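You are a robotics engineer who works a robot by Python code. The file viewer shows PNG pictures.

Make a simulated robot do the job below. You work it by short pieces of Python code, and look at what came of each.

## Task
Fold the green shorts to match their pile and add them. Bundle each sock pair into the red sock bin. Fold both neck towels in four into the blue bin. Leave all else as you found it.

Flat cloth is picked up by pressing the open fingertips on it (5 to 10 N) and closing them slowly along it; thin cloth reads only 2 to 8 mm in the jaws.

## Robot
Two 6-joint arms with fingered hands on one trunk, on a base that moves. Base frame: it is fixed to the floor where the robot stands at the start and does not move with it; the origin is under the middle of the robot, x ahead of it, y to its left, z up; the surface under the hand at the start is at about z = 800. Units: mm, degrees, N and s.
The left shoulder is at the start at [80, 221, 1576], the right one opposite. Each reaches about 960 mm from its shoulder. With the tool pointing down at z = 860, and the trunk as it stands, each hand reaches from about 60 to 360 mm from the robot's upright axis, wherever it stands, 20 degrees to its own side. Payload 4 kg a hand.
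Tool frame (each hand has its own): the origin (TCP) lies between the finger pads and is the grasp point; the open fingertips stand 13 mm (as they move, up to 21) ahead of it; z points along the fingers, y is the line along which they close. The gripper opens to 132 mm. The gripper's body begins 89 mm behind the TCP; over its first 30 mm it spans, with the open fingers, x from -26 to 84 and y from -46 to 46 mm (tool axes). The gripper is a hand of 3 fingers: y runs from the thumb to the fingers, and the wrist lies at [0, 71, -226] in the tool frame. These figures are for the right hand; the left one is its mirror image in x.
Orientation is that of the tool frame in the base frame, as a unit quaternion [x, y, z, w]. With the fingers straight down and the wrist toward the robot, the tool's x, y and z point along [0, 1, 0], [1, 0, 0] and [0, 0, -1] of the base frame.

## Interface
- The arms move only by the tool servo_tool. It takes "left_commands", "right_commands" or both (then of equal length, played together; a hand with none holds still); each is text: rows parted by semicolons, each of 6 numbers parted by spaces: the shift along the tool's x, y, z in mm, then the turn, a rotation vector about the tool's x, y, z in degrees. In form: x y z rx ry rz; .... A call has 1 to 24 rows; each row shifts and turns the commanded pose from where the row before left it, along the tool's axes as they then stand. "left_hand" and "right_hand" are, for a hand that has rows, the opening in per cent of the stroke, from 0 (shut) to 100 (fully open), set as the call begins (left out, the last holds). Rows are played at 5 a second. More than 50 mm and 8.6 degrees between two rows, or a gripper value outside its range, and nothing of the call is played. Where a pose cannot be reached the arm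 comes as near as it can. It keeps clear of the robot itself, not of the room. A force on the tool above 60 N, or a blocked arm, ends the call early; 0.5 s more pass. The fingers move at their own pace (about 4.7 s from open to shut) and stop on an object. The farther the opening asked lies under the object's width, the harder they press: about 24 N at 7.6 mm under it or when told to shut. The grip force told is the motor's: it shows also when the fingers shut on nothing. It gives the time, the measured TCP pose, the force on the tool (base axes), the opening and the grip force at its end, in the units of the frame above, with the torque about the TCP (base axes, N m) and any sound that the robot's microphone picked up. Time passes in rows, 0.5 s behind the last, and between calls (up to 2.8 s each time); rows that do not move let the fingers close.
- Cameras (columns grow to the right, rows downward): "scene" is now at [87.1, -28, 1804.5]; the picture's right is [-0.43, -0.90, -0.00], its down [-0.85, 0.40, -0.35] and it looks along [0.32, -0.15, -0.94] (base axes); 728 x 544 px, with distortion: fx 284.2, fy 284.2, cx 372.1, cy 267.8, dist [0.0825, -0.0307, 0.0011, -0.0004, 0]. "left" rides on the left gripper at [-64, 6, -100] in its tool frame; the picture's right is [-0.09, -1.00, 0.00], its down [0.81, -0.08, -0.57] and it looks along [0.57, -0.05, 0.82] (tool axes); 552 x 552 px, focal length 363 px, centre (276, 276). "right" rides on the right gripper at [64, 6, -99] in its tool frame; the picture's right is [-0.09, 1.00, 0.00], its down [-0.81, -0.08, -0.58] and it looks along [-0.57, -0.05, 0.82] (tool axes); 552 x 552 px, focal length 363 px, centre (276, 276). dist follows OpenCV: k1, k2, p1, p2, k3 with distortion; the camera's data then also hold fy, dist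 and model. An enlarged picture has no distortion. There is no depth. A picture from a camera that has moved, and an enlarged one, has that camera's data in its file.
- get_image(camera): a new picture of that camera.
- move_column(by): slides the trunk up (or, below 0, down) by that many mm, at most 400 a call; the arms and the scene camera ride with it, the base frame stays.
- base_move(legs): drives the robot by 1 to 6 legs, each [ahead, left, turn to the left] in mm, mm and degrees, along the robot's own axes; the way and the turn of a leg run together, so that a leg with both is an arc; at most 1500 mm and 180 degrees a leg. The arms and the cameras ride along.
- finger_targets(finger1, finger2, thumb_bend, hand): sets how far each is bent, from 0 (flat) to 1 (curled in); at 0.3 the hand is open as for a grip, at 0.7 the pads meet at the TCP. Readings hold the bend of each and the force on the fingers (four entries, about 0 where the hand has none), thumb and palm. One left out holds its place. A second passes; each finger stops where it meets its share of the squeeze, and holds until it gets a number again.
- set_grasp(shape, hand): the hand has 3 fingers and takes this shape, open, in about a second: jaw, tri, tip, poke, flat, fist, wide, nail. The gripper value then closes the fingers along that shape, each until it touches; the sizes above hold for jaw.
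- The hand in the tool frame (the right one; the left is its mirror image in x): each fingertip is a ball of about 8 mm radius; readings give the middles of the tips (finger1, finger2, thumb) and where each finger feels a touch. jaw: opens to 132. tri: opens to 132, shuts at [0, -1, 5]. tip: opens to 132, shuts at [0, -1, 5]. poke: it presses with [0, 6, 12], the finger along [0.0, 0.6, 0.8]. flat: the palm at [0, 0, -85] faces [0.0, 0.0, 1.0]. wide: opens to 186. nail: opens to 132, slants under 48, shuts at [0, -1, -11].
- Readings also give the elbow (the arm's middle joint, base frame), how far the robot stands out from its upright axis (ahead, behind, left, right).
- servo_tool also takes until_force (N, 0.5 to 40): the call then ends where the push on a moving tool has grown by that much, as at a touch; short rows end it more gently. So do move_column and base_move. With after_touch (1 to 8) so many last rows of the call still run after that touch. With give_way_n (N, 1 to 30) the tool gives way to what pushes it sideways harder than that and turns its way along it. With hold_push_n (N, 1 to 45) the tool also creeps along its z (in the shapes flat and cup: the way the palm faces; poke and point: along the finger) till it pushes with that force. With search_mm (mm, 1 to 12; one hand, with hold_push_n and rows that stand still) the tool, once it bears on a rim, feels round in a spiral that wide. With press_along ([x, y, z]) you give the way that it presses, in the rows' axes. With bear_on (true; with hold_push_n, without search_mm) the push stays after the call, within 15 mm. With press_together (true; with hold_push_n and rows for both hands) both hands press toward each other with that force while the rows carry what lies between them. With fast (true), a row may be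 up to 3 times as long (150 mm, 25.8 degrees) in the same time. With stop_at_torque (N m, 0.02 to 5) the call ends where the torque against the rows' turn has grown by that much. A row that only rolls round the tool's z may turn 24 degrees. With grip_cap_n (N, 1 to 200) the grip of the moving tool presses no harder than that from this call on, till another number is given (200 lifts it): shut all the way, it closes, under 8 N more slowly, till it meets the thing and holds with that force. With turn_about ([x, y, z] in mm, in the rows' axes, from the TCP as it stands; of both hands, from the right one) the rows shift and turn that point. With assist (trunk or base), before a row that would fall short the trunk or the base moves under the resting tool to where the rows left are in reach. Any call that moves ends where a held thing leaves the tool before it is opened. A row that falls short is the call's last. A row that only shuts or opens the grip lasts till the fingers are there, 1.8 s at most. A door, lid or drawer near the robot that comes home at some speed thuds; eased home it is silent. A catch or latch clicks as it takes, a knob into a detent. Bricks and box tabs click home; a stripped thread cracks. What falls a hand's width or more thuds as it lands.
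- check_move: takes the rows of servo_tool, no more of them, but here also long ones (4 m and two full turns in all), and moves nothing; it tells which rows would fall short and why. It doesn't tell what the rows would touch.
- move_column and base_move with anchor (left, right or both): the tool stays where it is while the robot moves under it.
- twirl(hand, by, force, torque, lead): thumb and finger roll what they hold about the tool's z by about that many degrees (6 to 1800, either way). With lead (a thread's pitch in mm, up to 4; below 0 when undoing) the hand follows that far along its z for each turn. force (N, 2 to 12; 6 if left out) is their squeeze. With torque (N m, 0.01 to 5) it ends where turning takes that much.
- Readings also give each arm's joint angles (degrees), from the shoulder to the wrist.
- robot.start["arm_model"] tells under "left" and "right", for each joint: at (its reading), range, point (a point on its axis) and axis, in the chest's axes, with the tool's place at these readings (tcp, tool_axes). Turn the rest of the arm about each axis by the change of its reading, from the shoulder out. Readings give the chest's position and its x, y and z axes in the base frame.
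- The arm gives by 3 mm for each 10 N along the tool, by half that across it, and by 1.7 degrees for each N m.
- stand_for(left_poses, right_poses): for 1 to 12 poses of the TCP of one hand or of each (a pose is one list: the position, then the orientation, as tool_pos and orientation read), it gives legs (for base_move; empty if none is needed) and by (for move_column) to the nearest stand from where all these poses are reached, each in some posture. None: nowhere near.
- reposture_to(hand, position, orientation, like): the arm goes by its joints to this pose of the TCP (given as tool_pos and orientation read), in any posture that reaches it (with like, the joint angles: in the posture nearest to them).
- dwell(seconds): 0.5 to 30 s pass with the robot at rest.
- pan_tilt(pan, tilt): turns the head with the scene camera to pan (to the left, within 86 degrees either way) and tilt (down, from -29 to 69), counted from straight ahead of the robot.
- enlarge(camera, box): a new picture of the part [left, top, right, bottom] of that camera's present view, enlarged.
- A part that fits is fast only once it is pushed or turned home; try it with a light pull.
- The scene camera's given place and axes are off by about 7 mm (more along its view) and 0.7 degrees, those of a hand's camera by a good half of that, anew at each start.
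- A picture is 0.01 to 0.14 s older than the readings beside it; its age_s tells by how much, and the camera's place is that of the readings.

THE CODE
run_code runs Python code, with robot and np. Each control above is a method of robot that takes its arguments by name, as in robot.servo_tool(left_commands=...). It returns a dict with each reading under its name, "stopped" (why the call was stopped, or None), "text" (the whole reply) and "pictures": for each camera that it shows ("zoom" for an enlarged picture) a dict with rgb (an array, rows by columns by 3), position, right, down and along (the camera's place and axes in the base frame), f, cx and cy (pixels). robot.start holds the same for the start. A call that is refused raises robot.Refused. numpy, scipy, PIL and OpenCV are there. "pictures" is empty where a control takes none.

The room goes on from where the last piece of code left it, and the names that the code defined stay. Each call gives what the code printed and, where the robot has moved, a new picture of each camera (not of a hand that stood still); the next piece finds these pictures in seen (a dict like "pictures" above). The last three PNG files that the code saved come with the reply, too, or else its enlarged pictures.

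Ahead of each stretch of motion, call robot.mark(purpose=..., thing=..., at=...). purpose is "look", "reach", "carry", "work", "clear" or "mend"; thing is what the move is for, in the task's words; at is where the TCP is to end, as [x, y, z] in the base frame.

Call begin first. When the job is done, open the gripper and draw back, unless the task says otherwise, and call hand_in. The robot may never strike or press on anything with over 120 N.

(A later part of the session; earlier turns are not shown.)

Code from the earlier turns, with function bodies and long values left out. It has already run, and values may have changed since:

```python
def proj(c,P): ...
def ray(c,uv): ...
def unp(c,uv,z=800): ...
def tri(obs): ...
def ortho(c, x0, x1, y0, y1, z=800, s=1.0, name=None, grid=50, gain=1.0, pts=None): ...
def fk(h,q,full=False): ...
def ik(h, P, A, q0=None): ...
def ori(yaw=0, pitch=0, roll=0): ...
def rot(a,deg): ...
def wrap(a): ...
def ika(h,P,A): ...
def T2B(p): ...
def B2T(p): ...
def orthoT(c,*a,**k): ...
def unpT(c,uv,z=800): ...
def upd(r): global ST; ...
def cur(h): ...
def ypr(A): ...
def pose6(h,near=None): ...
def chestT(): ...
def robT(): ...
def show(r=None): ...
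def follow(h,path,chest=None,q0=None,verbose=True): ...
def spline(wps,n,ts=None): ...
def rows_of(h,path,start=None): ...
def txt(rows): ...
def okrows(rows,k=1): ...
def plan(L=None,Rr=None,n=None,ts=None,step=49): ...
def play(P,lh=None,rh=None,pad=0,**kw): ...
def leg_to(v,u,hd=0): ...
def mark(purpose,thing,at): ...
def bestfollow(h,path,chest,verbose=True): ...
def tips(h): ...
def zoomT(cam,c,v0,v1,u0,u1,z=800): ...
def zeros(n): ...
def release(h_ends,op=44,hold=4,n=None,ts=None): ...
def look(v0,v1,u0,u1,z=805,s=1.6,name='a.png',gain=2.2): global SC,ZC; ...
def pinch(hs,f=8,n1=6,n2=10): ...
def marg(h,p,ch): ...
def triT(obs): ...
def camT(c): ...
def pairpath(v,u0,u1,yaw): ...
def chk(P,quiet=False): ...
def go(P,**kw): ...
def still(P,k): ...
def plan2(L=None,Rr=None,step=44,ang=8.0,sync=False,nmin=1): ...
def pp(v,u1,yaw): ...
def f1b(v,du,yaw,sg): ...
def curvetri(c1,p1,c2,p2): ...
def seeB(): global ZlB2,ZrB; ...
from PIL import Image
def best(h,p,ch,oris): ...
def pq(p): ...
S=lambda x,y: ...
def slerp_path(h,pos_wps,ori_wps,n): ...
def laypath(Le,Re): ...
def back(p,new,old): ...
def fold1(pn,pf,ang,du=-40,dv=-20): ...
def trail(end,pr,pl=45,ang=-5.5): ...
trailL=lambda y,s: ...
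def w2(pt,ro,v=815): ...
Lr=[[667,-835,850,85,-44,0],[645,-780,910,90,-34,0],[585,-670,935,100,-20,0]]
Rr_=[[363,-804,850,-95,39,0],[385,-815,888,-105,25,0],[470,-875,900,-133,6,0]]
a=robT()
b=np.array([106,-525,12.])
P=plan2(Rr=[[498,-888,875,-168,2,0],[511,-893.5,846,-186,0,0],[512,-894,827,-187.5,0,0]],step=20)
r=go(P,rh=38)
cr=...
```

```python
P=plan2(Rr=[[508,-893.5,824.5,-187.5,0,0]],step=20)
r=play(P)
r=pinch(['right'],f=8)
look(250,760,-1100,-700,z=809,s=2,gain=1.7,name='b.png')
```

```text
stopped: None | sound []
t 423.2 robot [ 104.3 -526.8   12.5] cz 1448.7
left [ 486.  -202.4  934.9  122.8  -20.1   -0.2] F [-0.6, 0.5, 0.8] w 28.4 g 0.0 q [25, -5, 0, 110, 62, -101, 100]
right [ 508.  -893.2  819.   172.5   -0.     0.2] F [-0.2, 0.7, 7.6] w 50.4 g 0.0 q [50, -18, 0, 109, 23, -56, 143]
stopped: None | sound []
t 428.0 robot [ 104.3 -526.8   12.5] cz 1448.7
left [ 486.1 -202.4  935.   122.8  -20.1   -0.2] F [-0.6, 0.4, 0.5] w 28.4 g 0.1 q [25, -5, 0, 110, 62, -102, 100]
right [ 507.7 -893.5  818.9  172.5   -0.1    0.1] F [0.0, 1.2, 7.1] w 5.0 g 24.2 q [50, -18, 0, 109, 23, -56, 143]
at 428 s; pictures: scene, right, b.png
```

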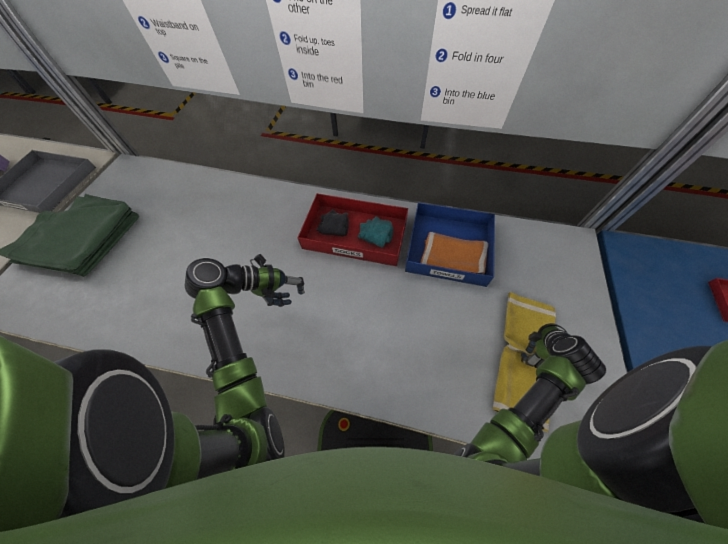

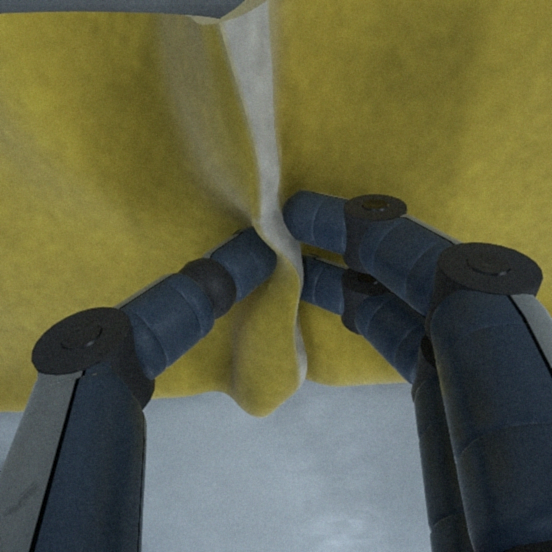

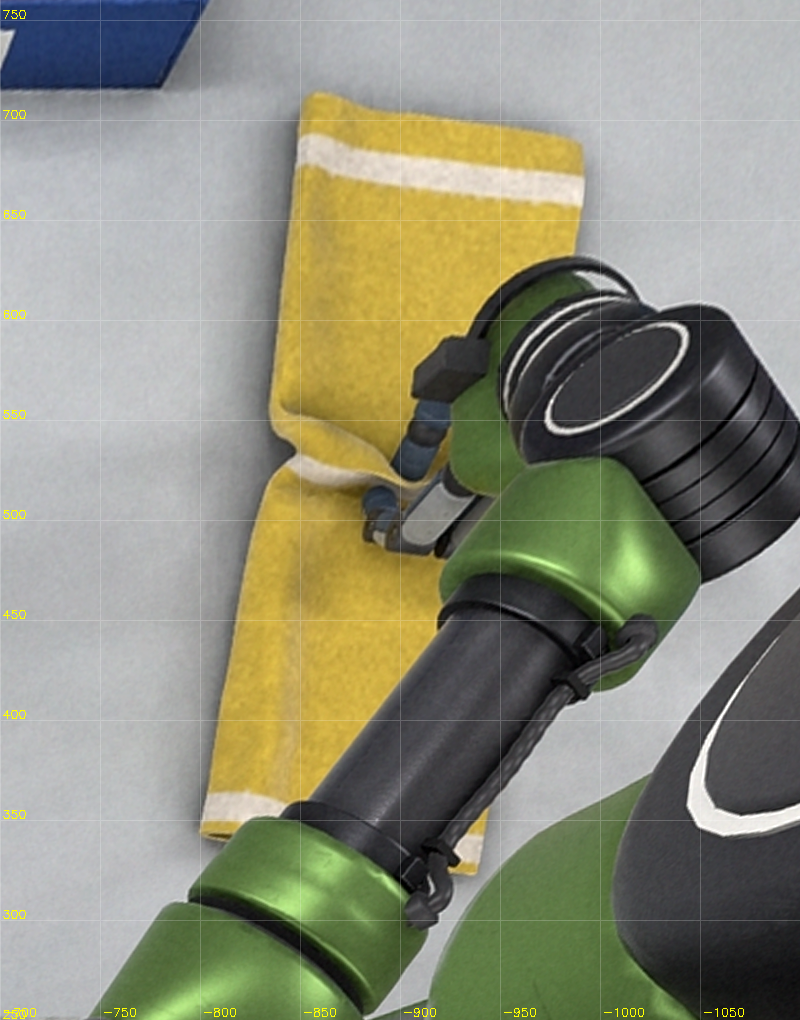

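```python
look(690,1010,-860,-450,z=822,s=2.5,gain=1.7,name='c.png')
Wc=[[508,-893,890,-187,0,0],[530,-890,985,-174,-5,0],[620,-880,1042,-142,-10,4],[750,-858,1044,-104,-10,8],[820,-842,1040,-90,-8,8]]
Wt=[[820,-765,1022,-90,0,7],[820,-685,970,-90,14,4],[820,-622,915,-90,27,0],[820,-585,893,-90,33,0],[820,-568,892,-90,34,0]]
chk(plan2(Rr=Wc+Wt,step=34))
P=plan2(Rr=Wc,step=30,ang=6.5)
mark('carry','yellow neck towel: second fold, to the blue bin',Wc[-1])
r=go(P)
```

```text
right margins [26, 24, 23, 19, 16, 16, 17, 19, 16, 14, 11, 9, 7, 5, 3, 3, 4, 6, 8, 11, 14, 17, 21, 26, 23, 8] maxjump 14 end q [-8, 50, 0, 27, 6, -74, 109]
every row is in reach
right margins [26, 24, 24, 20, 17, 16, 16, 17, 19, 17, 15, 13, 11, 9, 7, 6, 4, 3, 3] maxjump 10 end q [34, 39, 0, 69, 52, -111, 85]
every row is in reach
stopped: None | sound []
t 432.6 robot [ 104.3 -526.8   12.5] cz 1448.7
left [ 486.1 -203.7  935.4  122.8  -20.1   -0.4] F [-0.6, 0.3, 0.6] w 28.4 g 0.1 q [25, -5, 0, 110, 62, -102, 100]
right [ 819.2 -842.5 1037.6  -89.9   -8.3    7.9] F [-1.2, -0.2, 0.5] w 3.6 g 24.6 q [34, 38, 0, 71, 52, -112, 85]
at 433 s; pictures: scene, right, c.png
```

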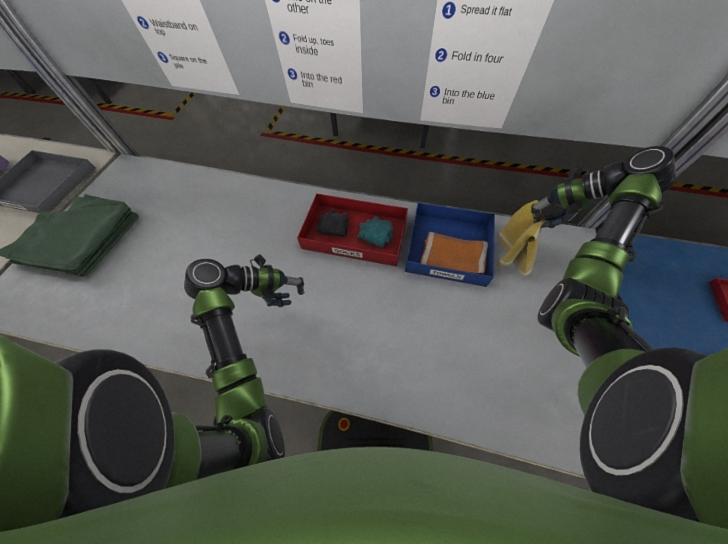

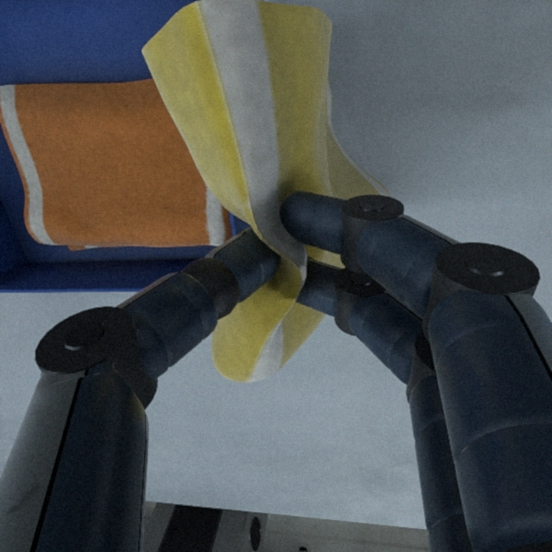

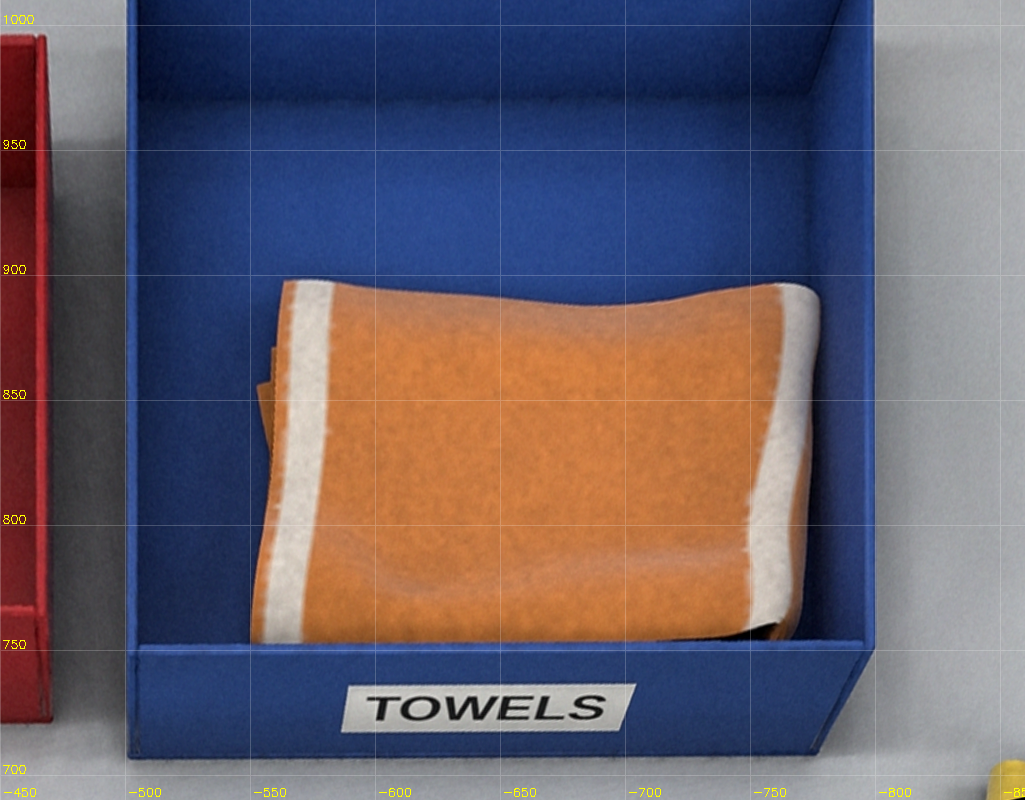

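```python
zs=robot.enlarge(camera='scene',box=[460,185,580,290])['pictures']['zoom']
Image.fromarray(np.clip(zs['rgb'].astype(float)*1.6,0,255).astype(np.uint8)).resize((zs['rgb'].shape[1]*2,zs['rgb'].shape[0]*2)).save('a.png')
cr=robot.get_image(camera='right')['pictures']['right']
orthoT(cr,690,960,-950,-480,z=825,s=2.5,name='r.png',gain=1.8)
for uv in [(0,0)]: pass
print([marg('right',[v,-568,892,-90,34,ro],[112,-525,1449,12.5]) for v in (812,820) for ro in (0,4,8)])
```

```text
[20, 28, 34, 14, 24, 31]
at 436 s; pictures: a.png, r.png
```

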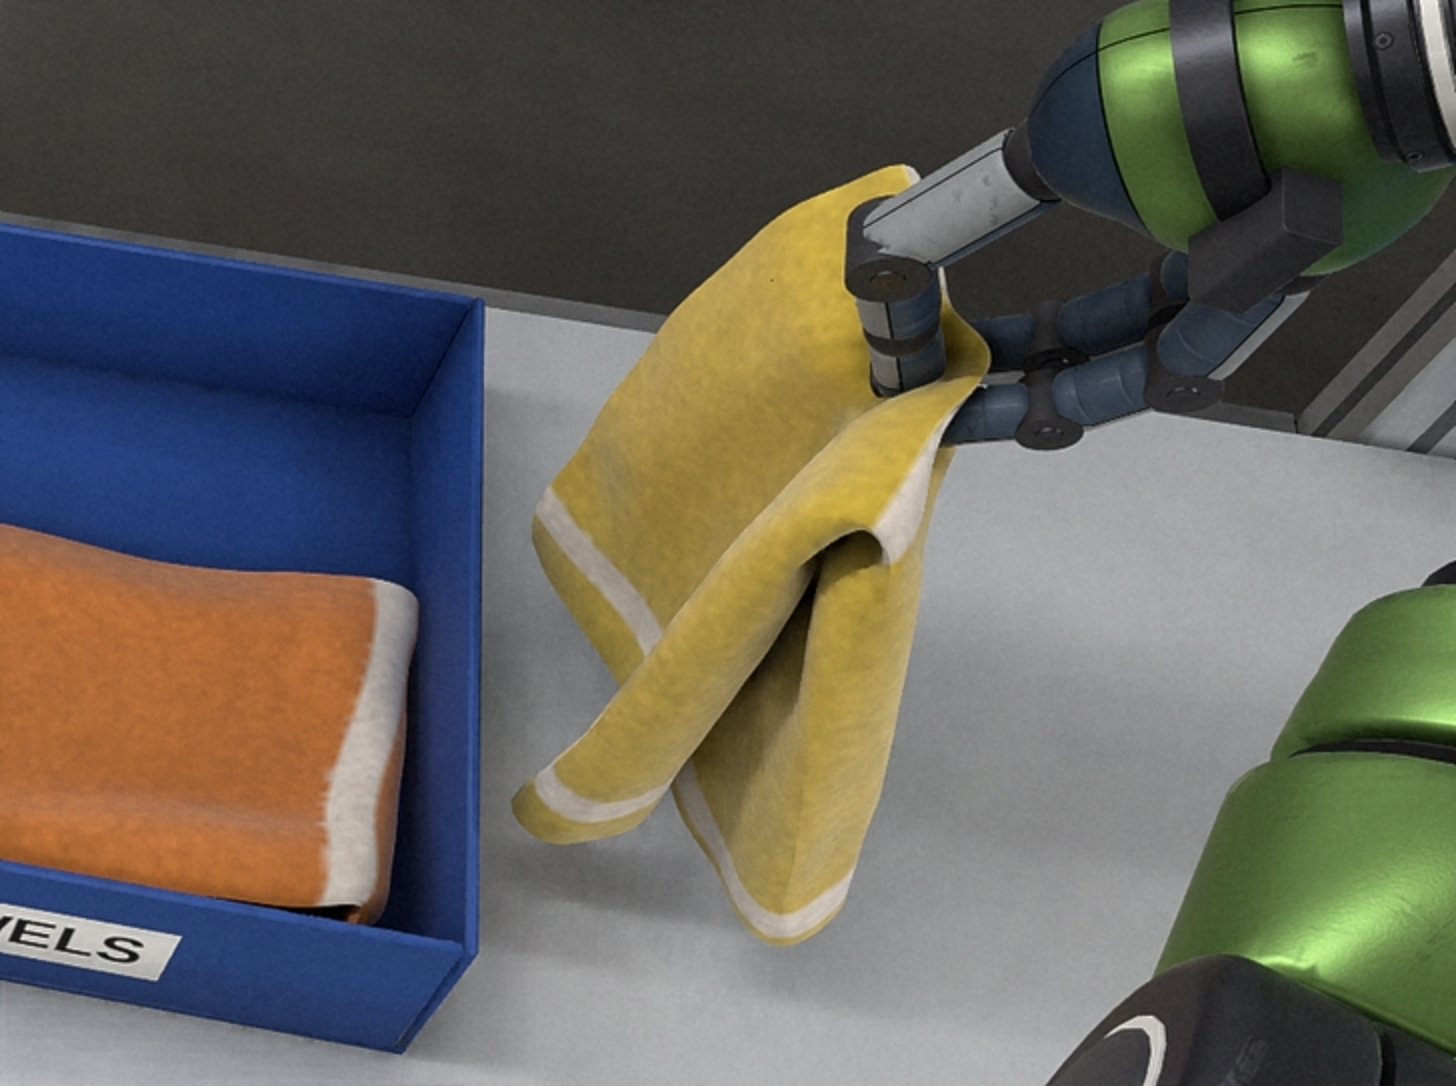

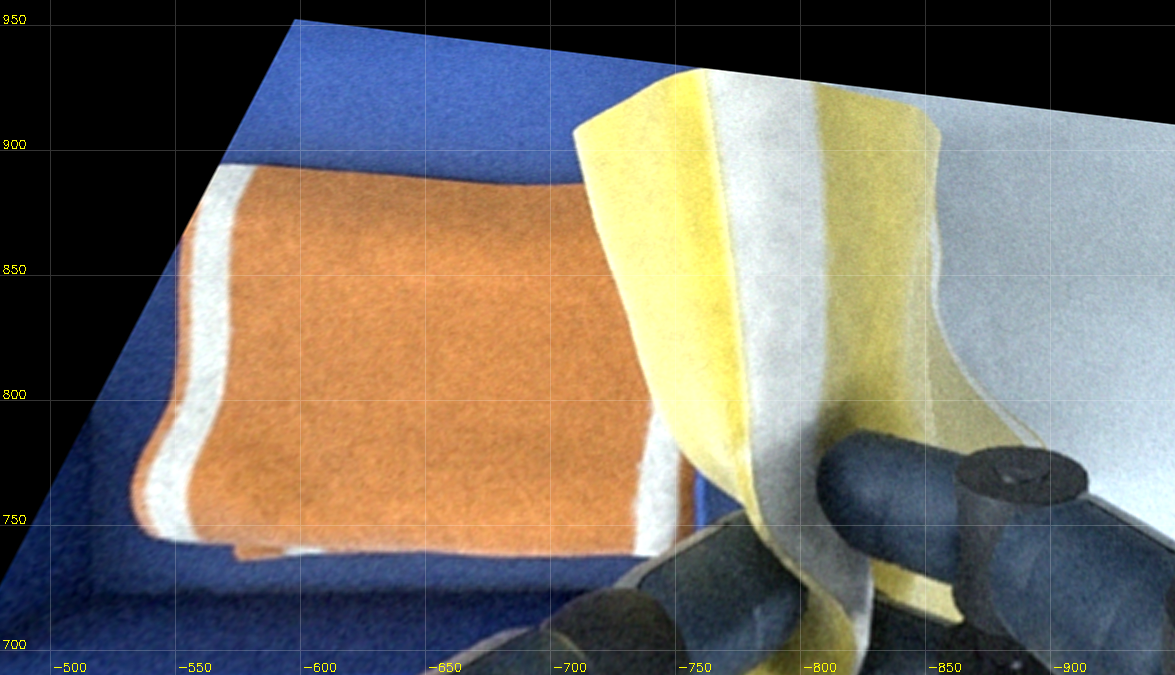

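```python
for uv in [(535,535),(515,805),(560,843),(640,825),(790,943),(845,910)]:
    print(uv,[np.round(unpT(zs,(uv[0]/2,uv[1]/2),z)).tolist() for z in (825,845)])
print(triT([(zs,(885/2,560/2)),(cr,(255,381))]))
```

```text
(535, 535) [[926.0, -817.0, 825.0], [909.0, -809.0, 845.0]]
(515, 805) [[810.0, -811.0, 825.0], [796.0, -803.0, 845.0]]
(560, 843) [[798.0, -825.0, 825.0], [784.0, -818.0, 845.0]]
(640, 825) [[811.0, -852.0, 825.0], [797.0, -843.0, 845.0]]
(790, 943) [[775.0, -899.0, 825.0], [762.0, -890.0, 845.0]]
(845, 910) [[792.0, -917.0, 825.0], [779.0, -908.0, 845.0]]
(array([ 764.5, -829.1, 1035.5]), array([1.3, 1.3]))
at 436 s; pictures: none, as the robot has not moved
```

```python
Wt=[[812,-792,1026,-90,-3,6],[810,-735,1003,-90,6,3],[810,-680,966,-90,15,1],[810,-622,917,-90,27,0],[810,-590,895,-90,32,0],[810,-574,893,-90,34,0]]
P=plan2(Rr=Wt,step=22,ang=5)
mark('carry','yellow neck towel: into the blue bin',Wt[-1])
r=go(P)
look(690,1010,-860,-450,z=835,s=2.5,gain=1.7,name='c.png')
```

```text
right margins [3, 4, 5, 6, 7, 9, 11, 13, 15, 18, 21, 24, 28, 27, 19] maxjump 7 end q [-8, 44, 0, 38, 6, -80, 110]
every row is in reach
stopped: None | sound []
t 440.8 robot [ 104.3 -526.8   12.5] cz 1448.6
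left [ 486.4 -202.5  934.9  122.8  -20.1   -0.2] F [-1.0, 0.1, 0.6] w 28.4 g 0.0 q [25, -5, 0, 110, 62, -102, 100]
right [ 810.8 -574.3  893.   -90.    34.     0.1] F [-0.8, -0.6, -0.7] w 4.0 g 24.5 q [-8, 43, 0, 41, 6, -81, 110]
at 441 s; pictures: scene, right, c.png
```

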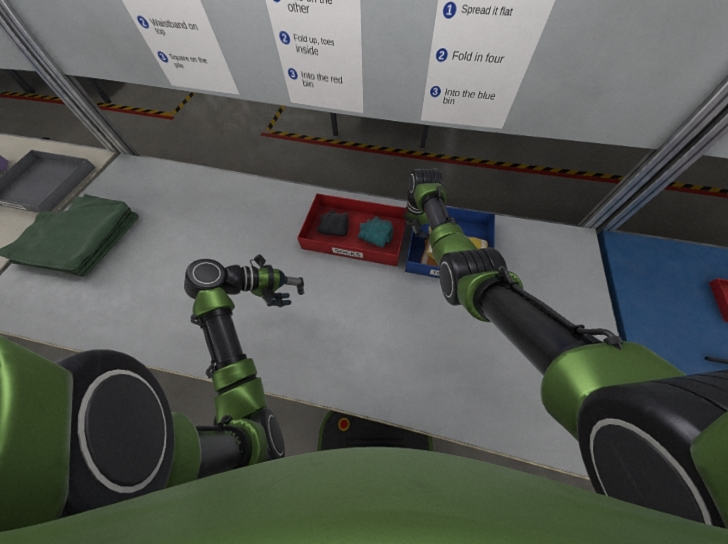

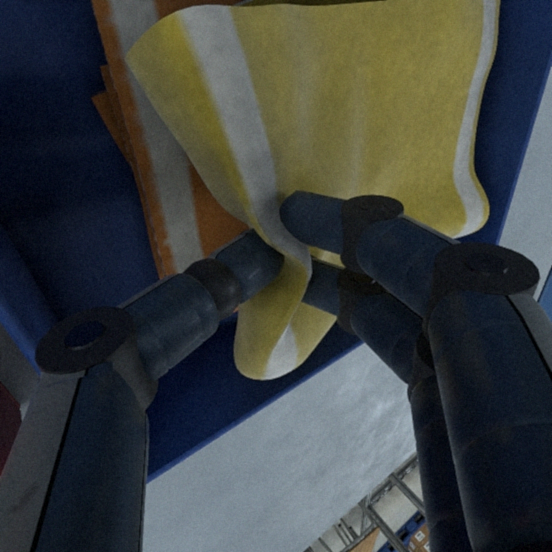

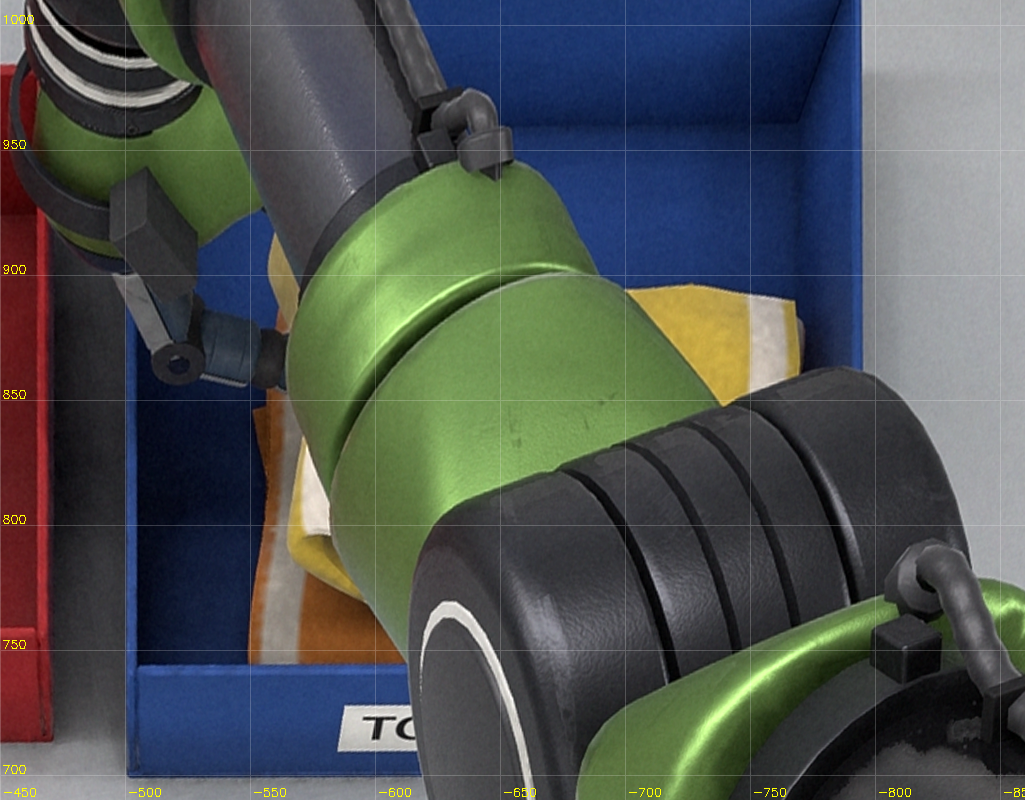

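```python
Wr=[[810,-553,912,-90,34,0],[790,-530,965,-90,28,3],[680,-560,1000,-90,15,14],[520,-700,990,-90,0,25]]
P=still(plan2(Rr=Wr,step=36),5)
mark('clear','yellow neck towel: let go and draw back',Wr[-1])
r=go(P,rh=22)
look(690,1010,-860,-450,z=840,s=2.5,gain=1.7,name='c.png')
zs=robot.enlarge(camera='scene',box=[400,195,505,290])['pictures']['zoom']
Image.fromarray(np.clip(zs['rgb'].astype(float)*1.6,0,255).astype(np.uint8)).resize((zs['rgb'].shape[1]*2,zs['rgb'].shape[0]*2)).save('a.png')
```

```text
right margins [20, 20, 20, 20, 20, 23, 25, 19, 16, 15, 15, 17, 19, 16, 12, 9, 8] maxjump 17 end q [26, -26, 0, 139, 45, -97, 79]
right hand would fall short: row 17 (row 17: the arm would meet the robot's body; short by 30.0 mm and 2.0 degrees; the last pose is in reach with the trunk moved by -50.0 mm; with assist the robot looks for a place from which the rows are in reach)
NOT PLAYED
at 441 s; pictures: scene, c.png, a.png
```

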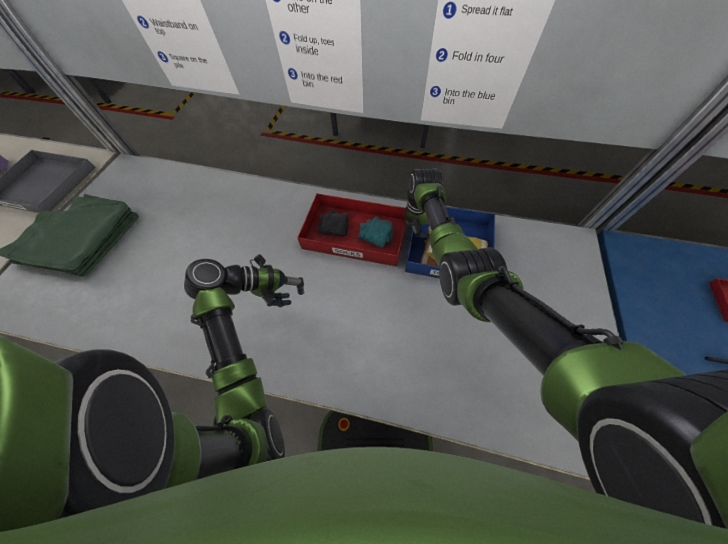

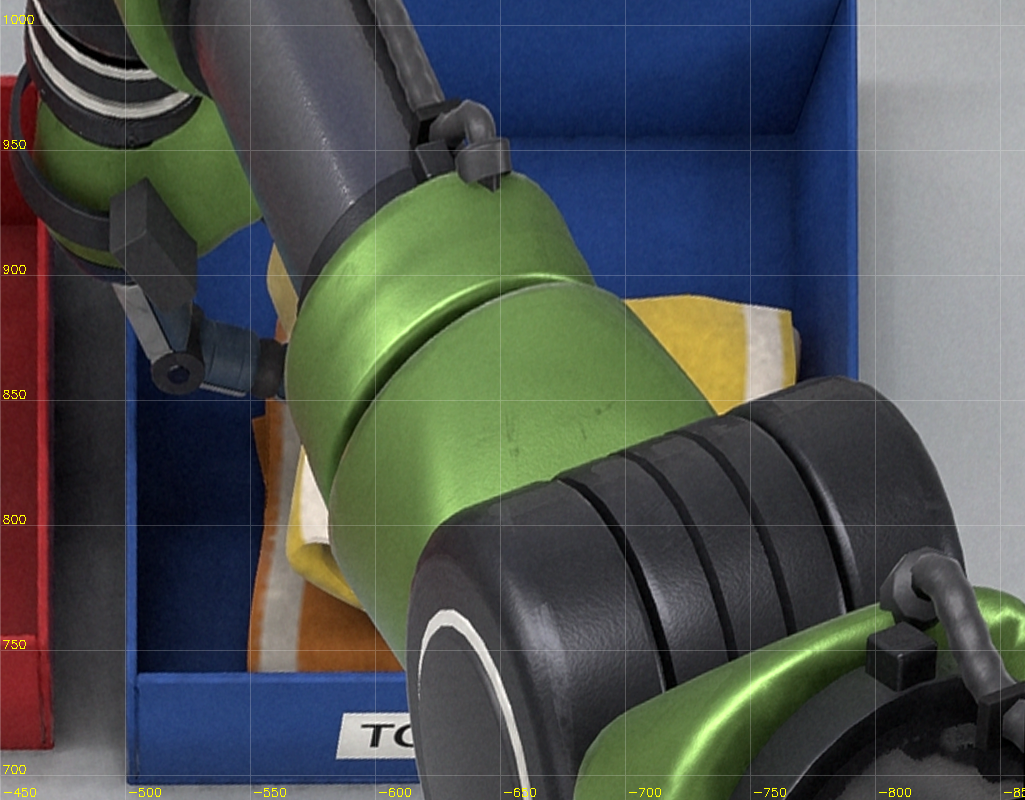

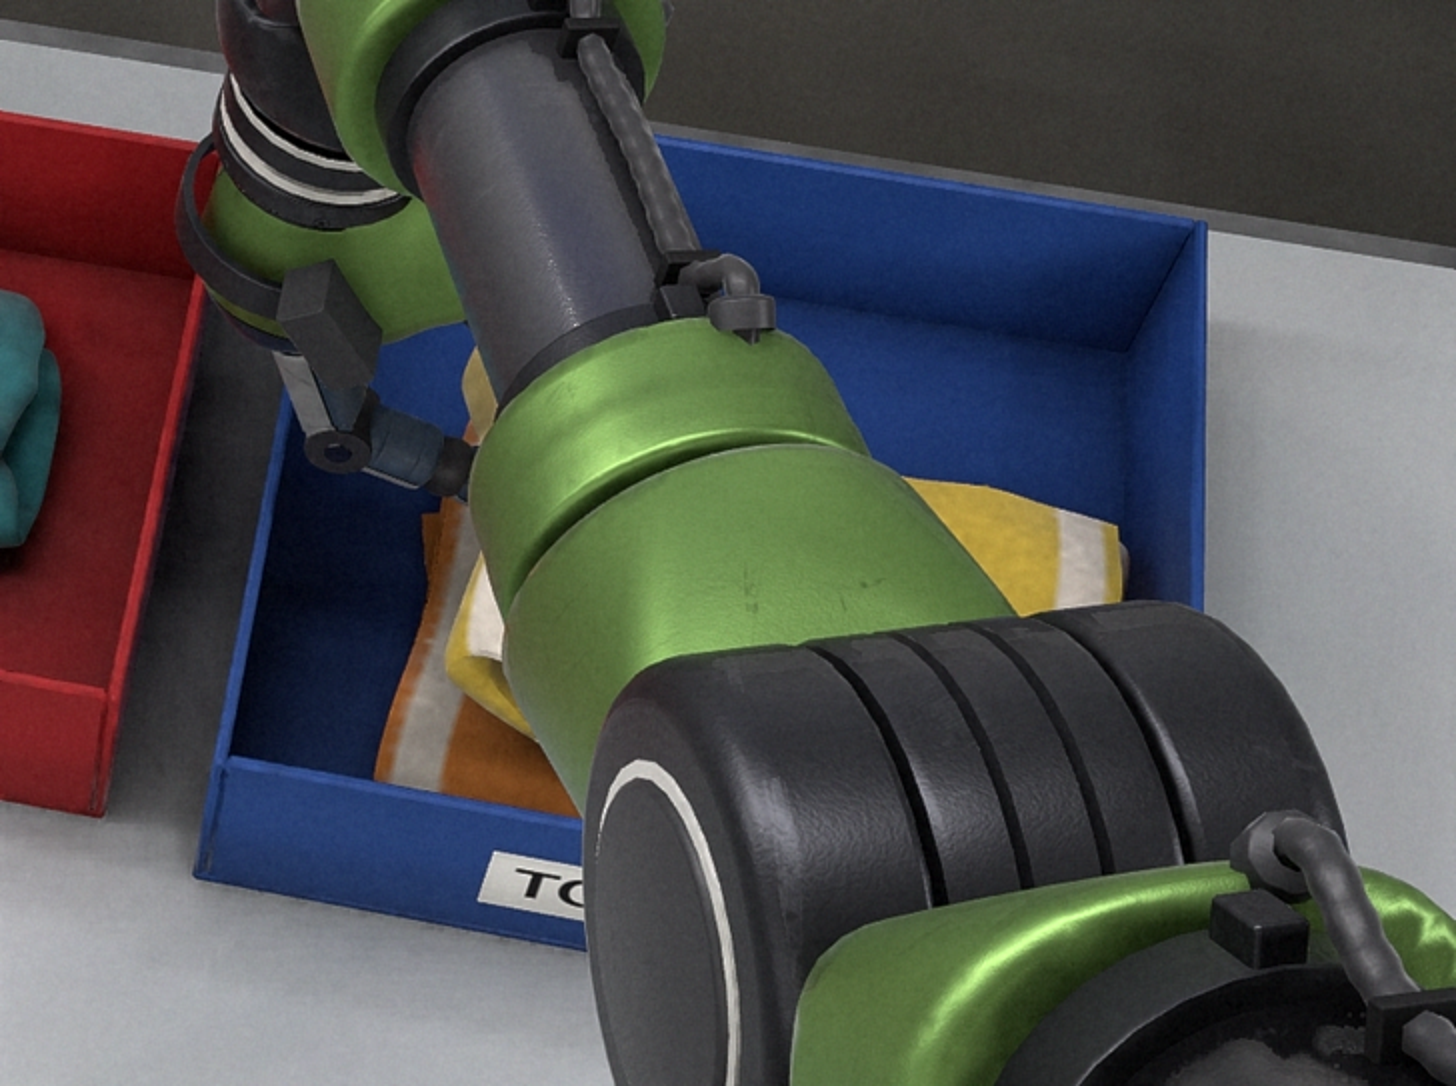

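```python
Wr=[[810,-553,912,-90,34,0],[790,-532,962,-90,28,3],[690,-590,985,-90,15,10],[585,-780,965,-92,0,14]]
P=still(plan2(Rr=Wr,step=36),5)
mark('clear','yellow neck towel: let go and draw back',Wr[-1])
r=go(P,rh=22)
look(690,1010,-860,-450,z=840,s=2.5,gain=1.7,name='c.png')
zs=robot.enlarge(camera='scene',box=[400,195,505,290])['pictures']['zoom']
Image.fromarray(np.clip(zs['rgb'].astype(float)*1.6,0,255).astype(np.uint8)).resize((zs['rgb'].shape[1]*2,zs['rgb'].shape[0]*2)).save('a.png')
```

```text
right margins [20, 20, 20, 20, 20, 23, 24, 19, 16, 14, 13, 12, 12, 10, 9, 6, 3] maxjump 18 end q [35, -6, 0, 121, 46, -111, 83]
every row is in reach
stopped: None | sound []
t 445.5 robot [ 104.3 -526.8   12.5] cz 1448.7
left [ 486.6 -202.8  934.9  122.8  -20.1   -0.2] F [0.0, 0.2, 0.6] w 28.4 g 0.1 q [25, -5, 0, 110, 62, -102, 100]
right [ 583.9 -779.1  965.5  -92.1    0.    13.8] F [-0.8, 0.6, 0.9] w 31.2 g 0.0 q [35, -7, 0, 122, 46, -112, 84]
at 446 s; pictures: scene, right, c.png, a.png
```

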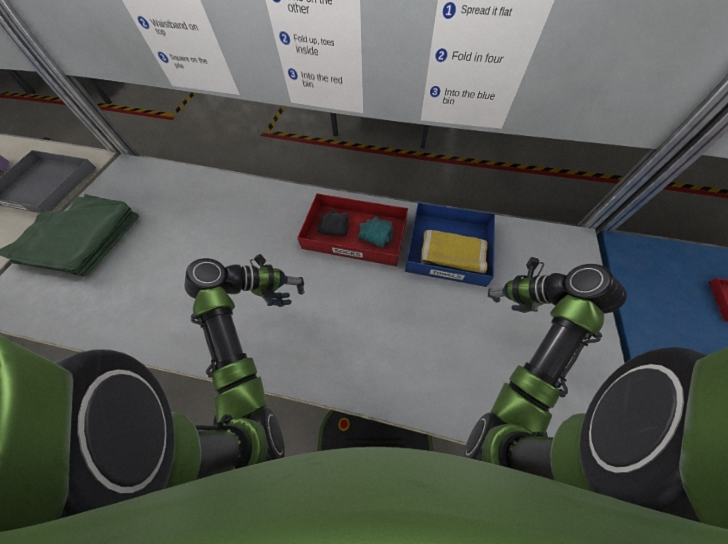

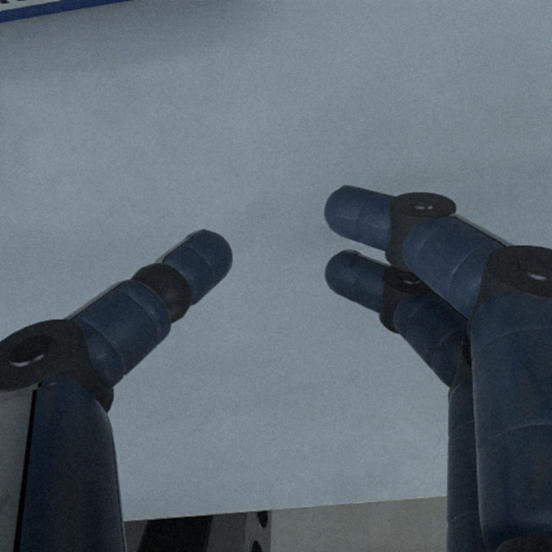

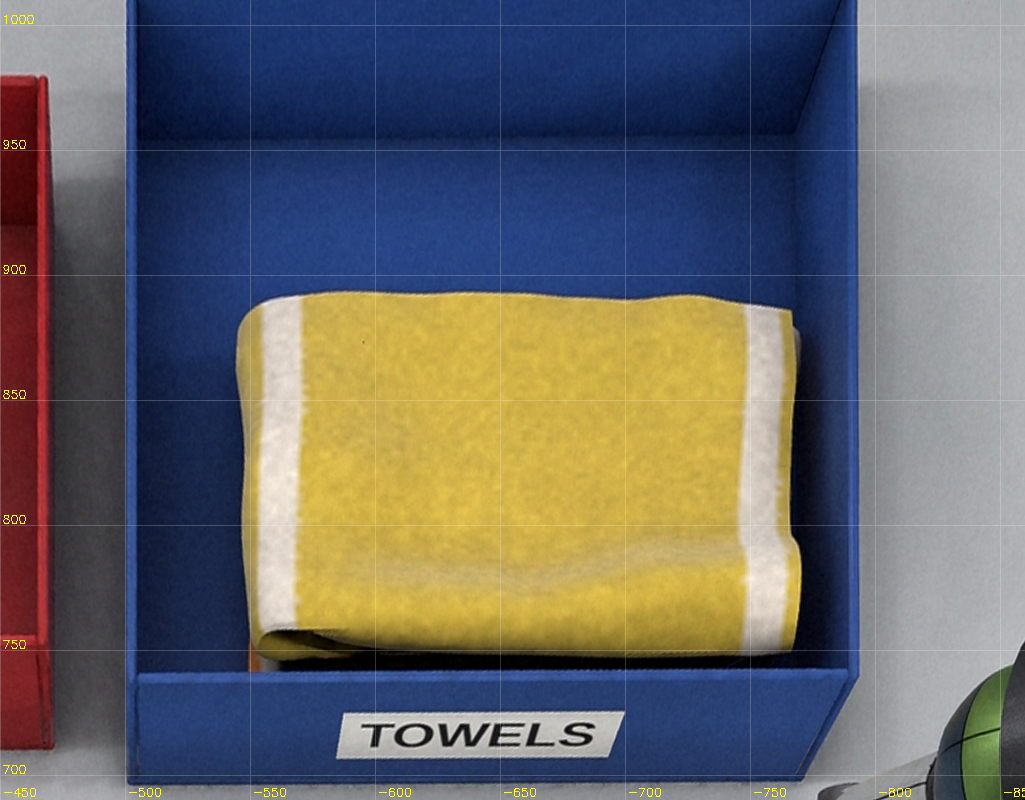

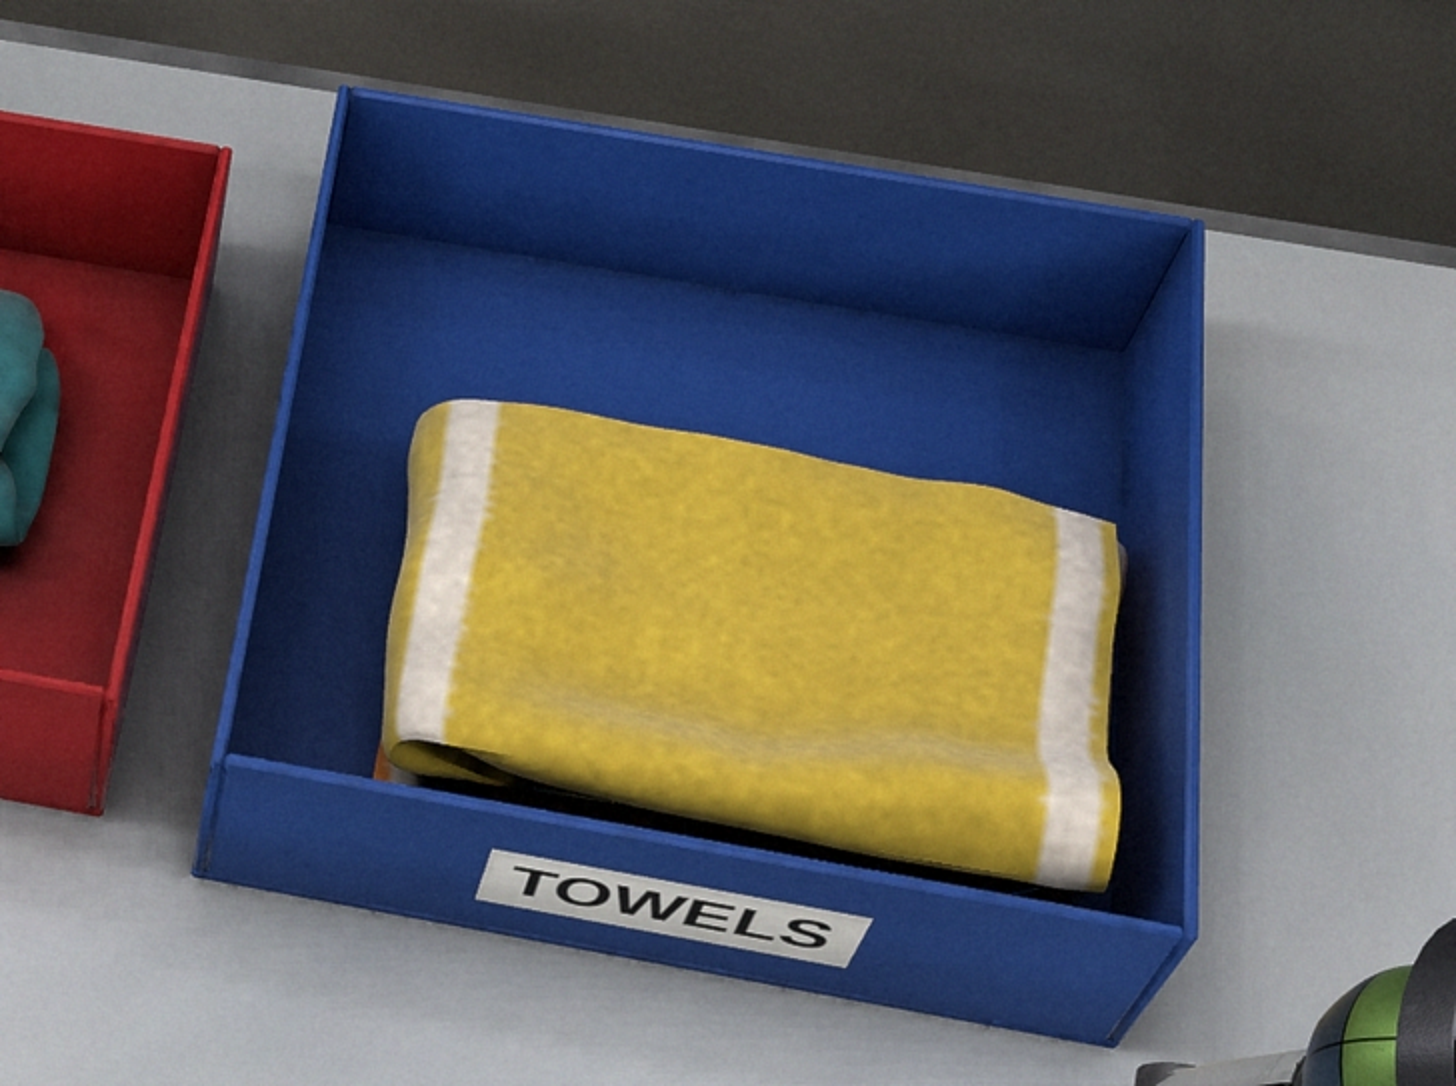

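```python
zs=robot.enlarge(camera='scene',box=[290,180,420,275])['pictures']['zoom']
Image.fromarray(np.clip(zs['rgb'].astype(float)*1.7,0,255).astype(np.uint8)).resize((zs['rgb'].shape[1]*3//2,zs['rgb'].shape[0]*3//2)).save('a.png')
zs=robot.enlarge(camera='scene',box=[0,175,155,290])['pictures']['zoom']
Image.fromarray(np.clip(zs['rgb'].astype(float)*1.7,0,255).astype(np.uint8)).resize((zs['rgb'].shape[1]*3//2,zs['rgb'].shape[0]*3//2)).save('b.png')
Image.fromarray(robot.start['pictures']['scene']['rgb']).resize((1092,816)).save('c.png')
```

```text
at 446 s; pictures: a.png, b.png, c.png
```

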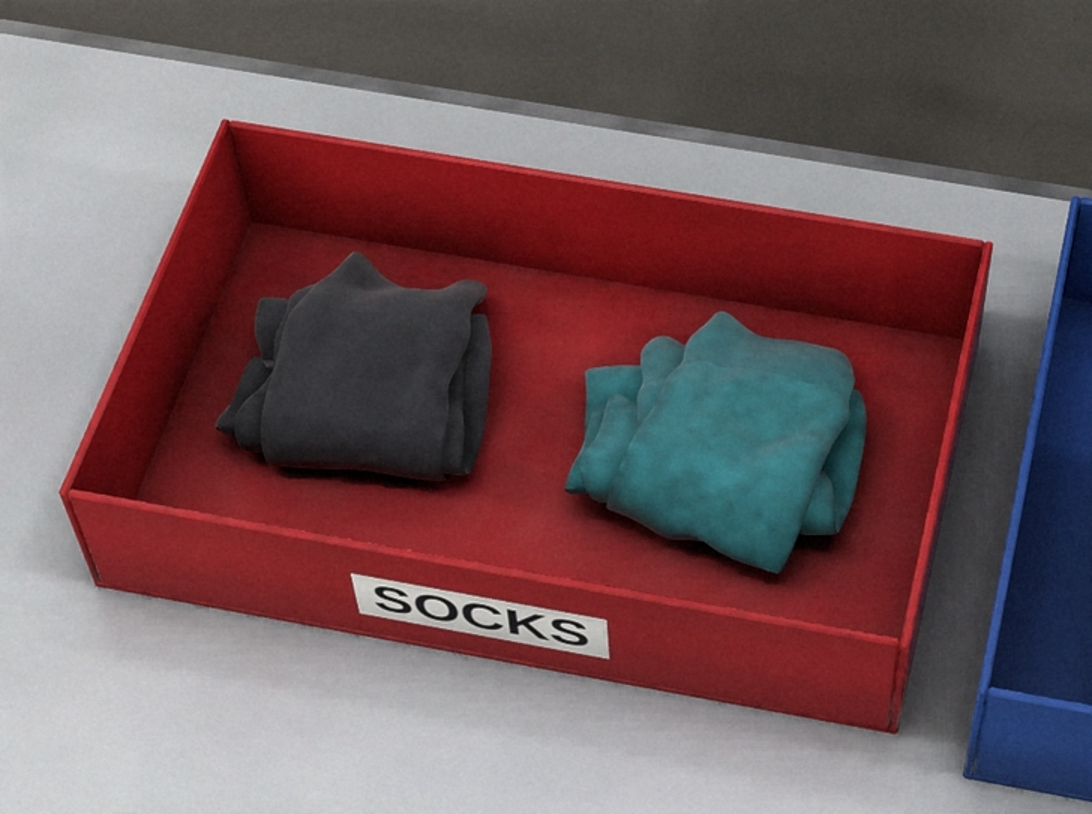

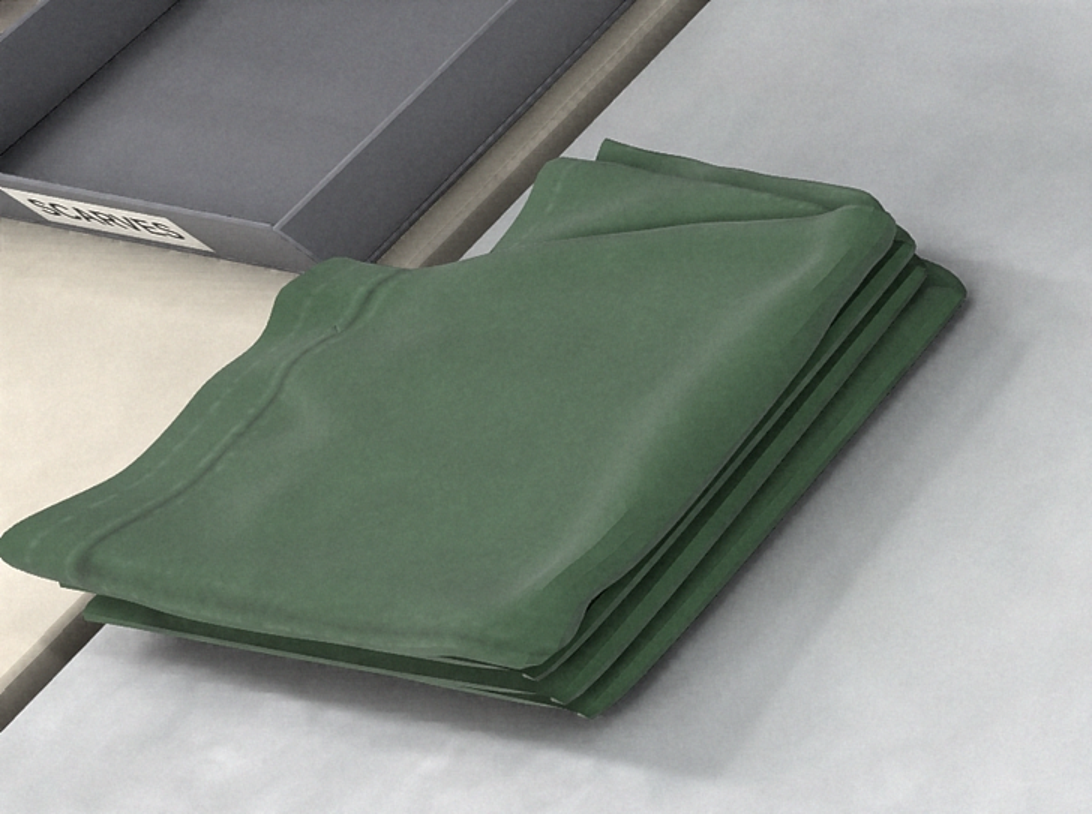

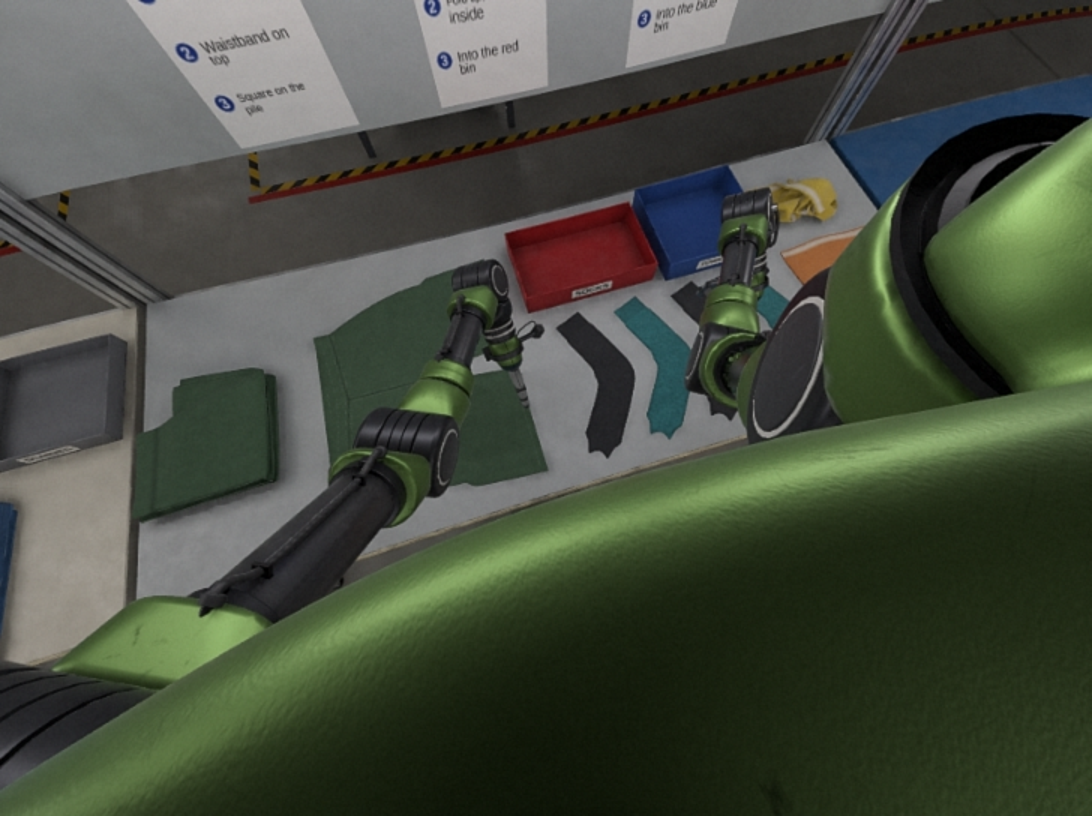

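```python
mark('clear','hands open and clear',pose6('right'))
r=upd(robot.servo_tool(left_commands=zeros(2),right_commands=zeros(2),left_hand=100,right_hand=100)); show(r)
```

```text
stopped: None | sound []
t 446.9 robot [ 104.3 -526.8   12.5] cz 1448.7
left [ 486.4 -202.9  935.   122.8  -20.1   -0.2] F [-0.3, 0.2, 0.2] w 130.8 g 0.1 q [25, -5, 0, 110, 62, -102, 100]
right [ 584.  -779.2  965.6  -92.2   -0.    13.8] F [-0.9, 0.8, 0.8] w 130.9 g 0.2 q [35, -7, 0, 122, 46, -112, 84]
at 447 s; pictures: scene, right, left
```

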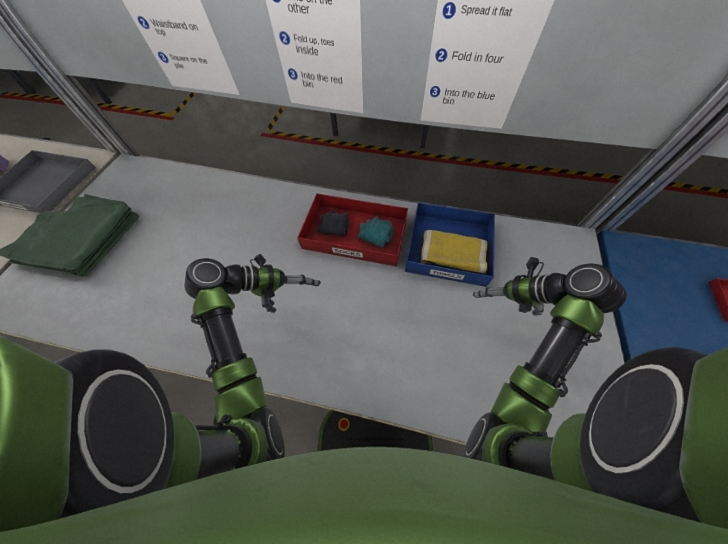

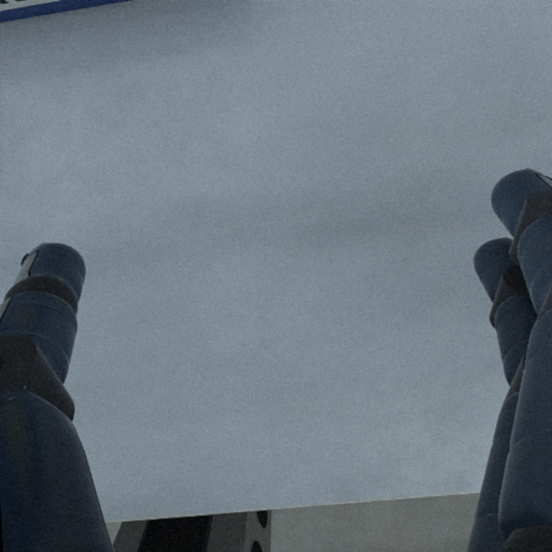

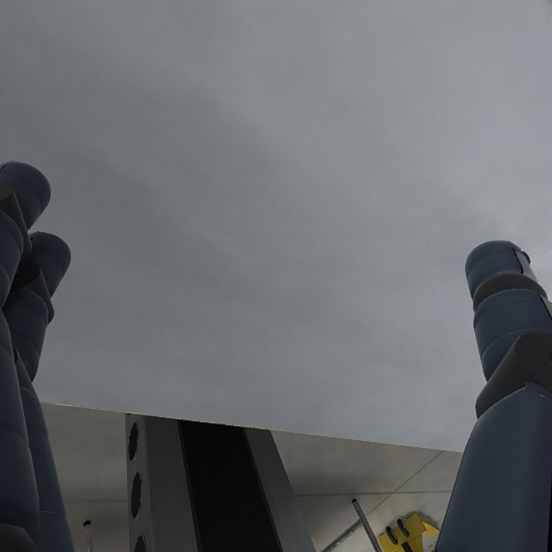

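Request:
hand_in()

```text
Handed in.
```

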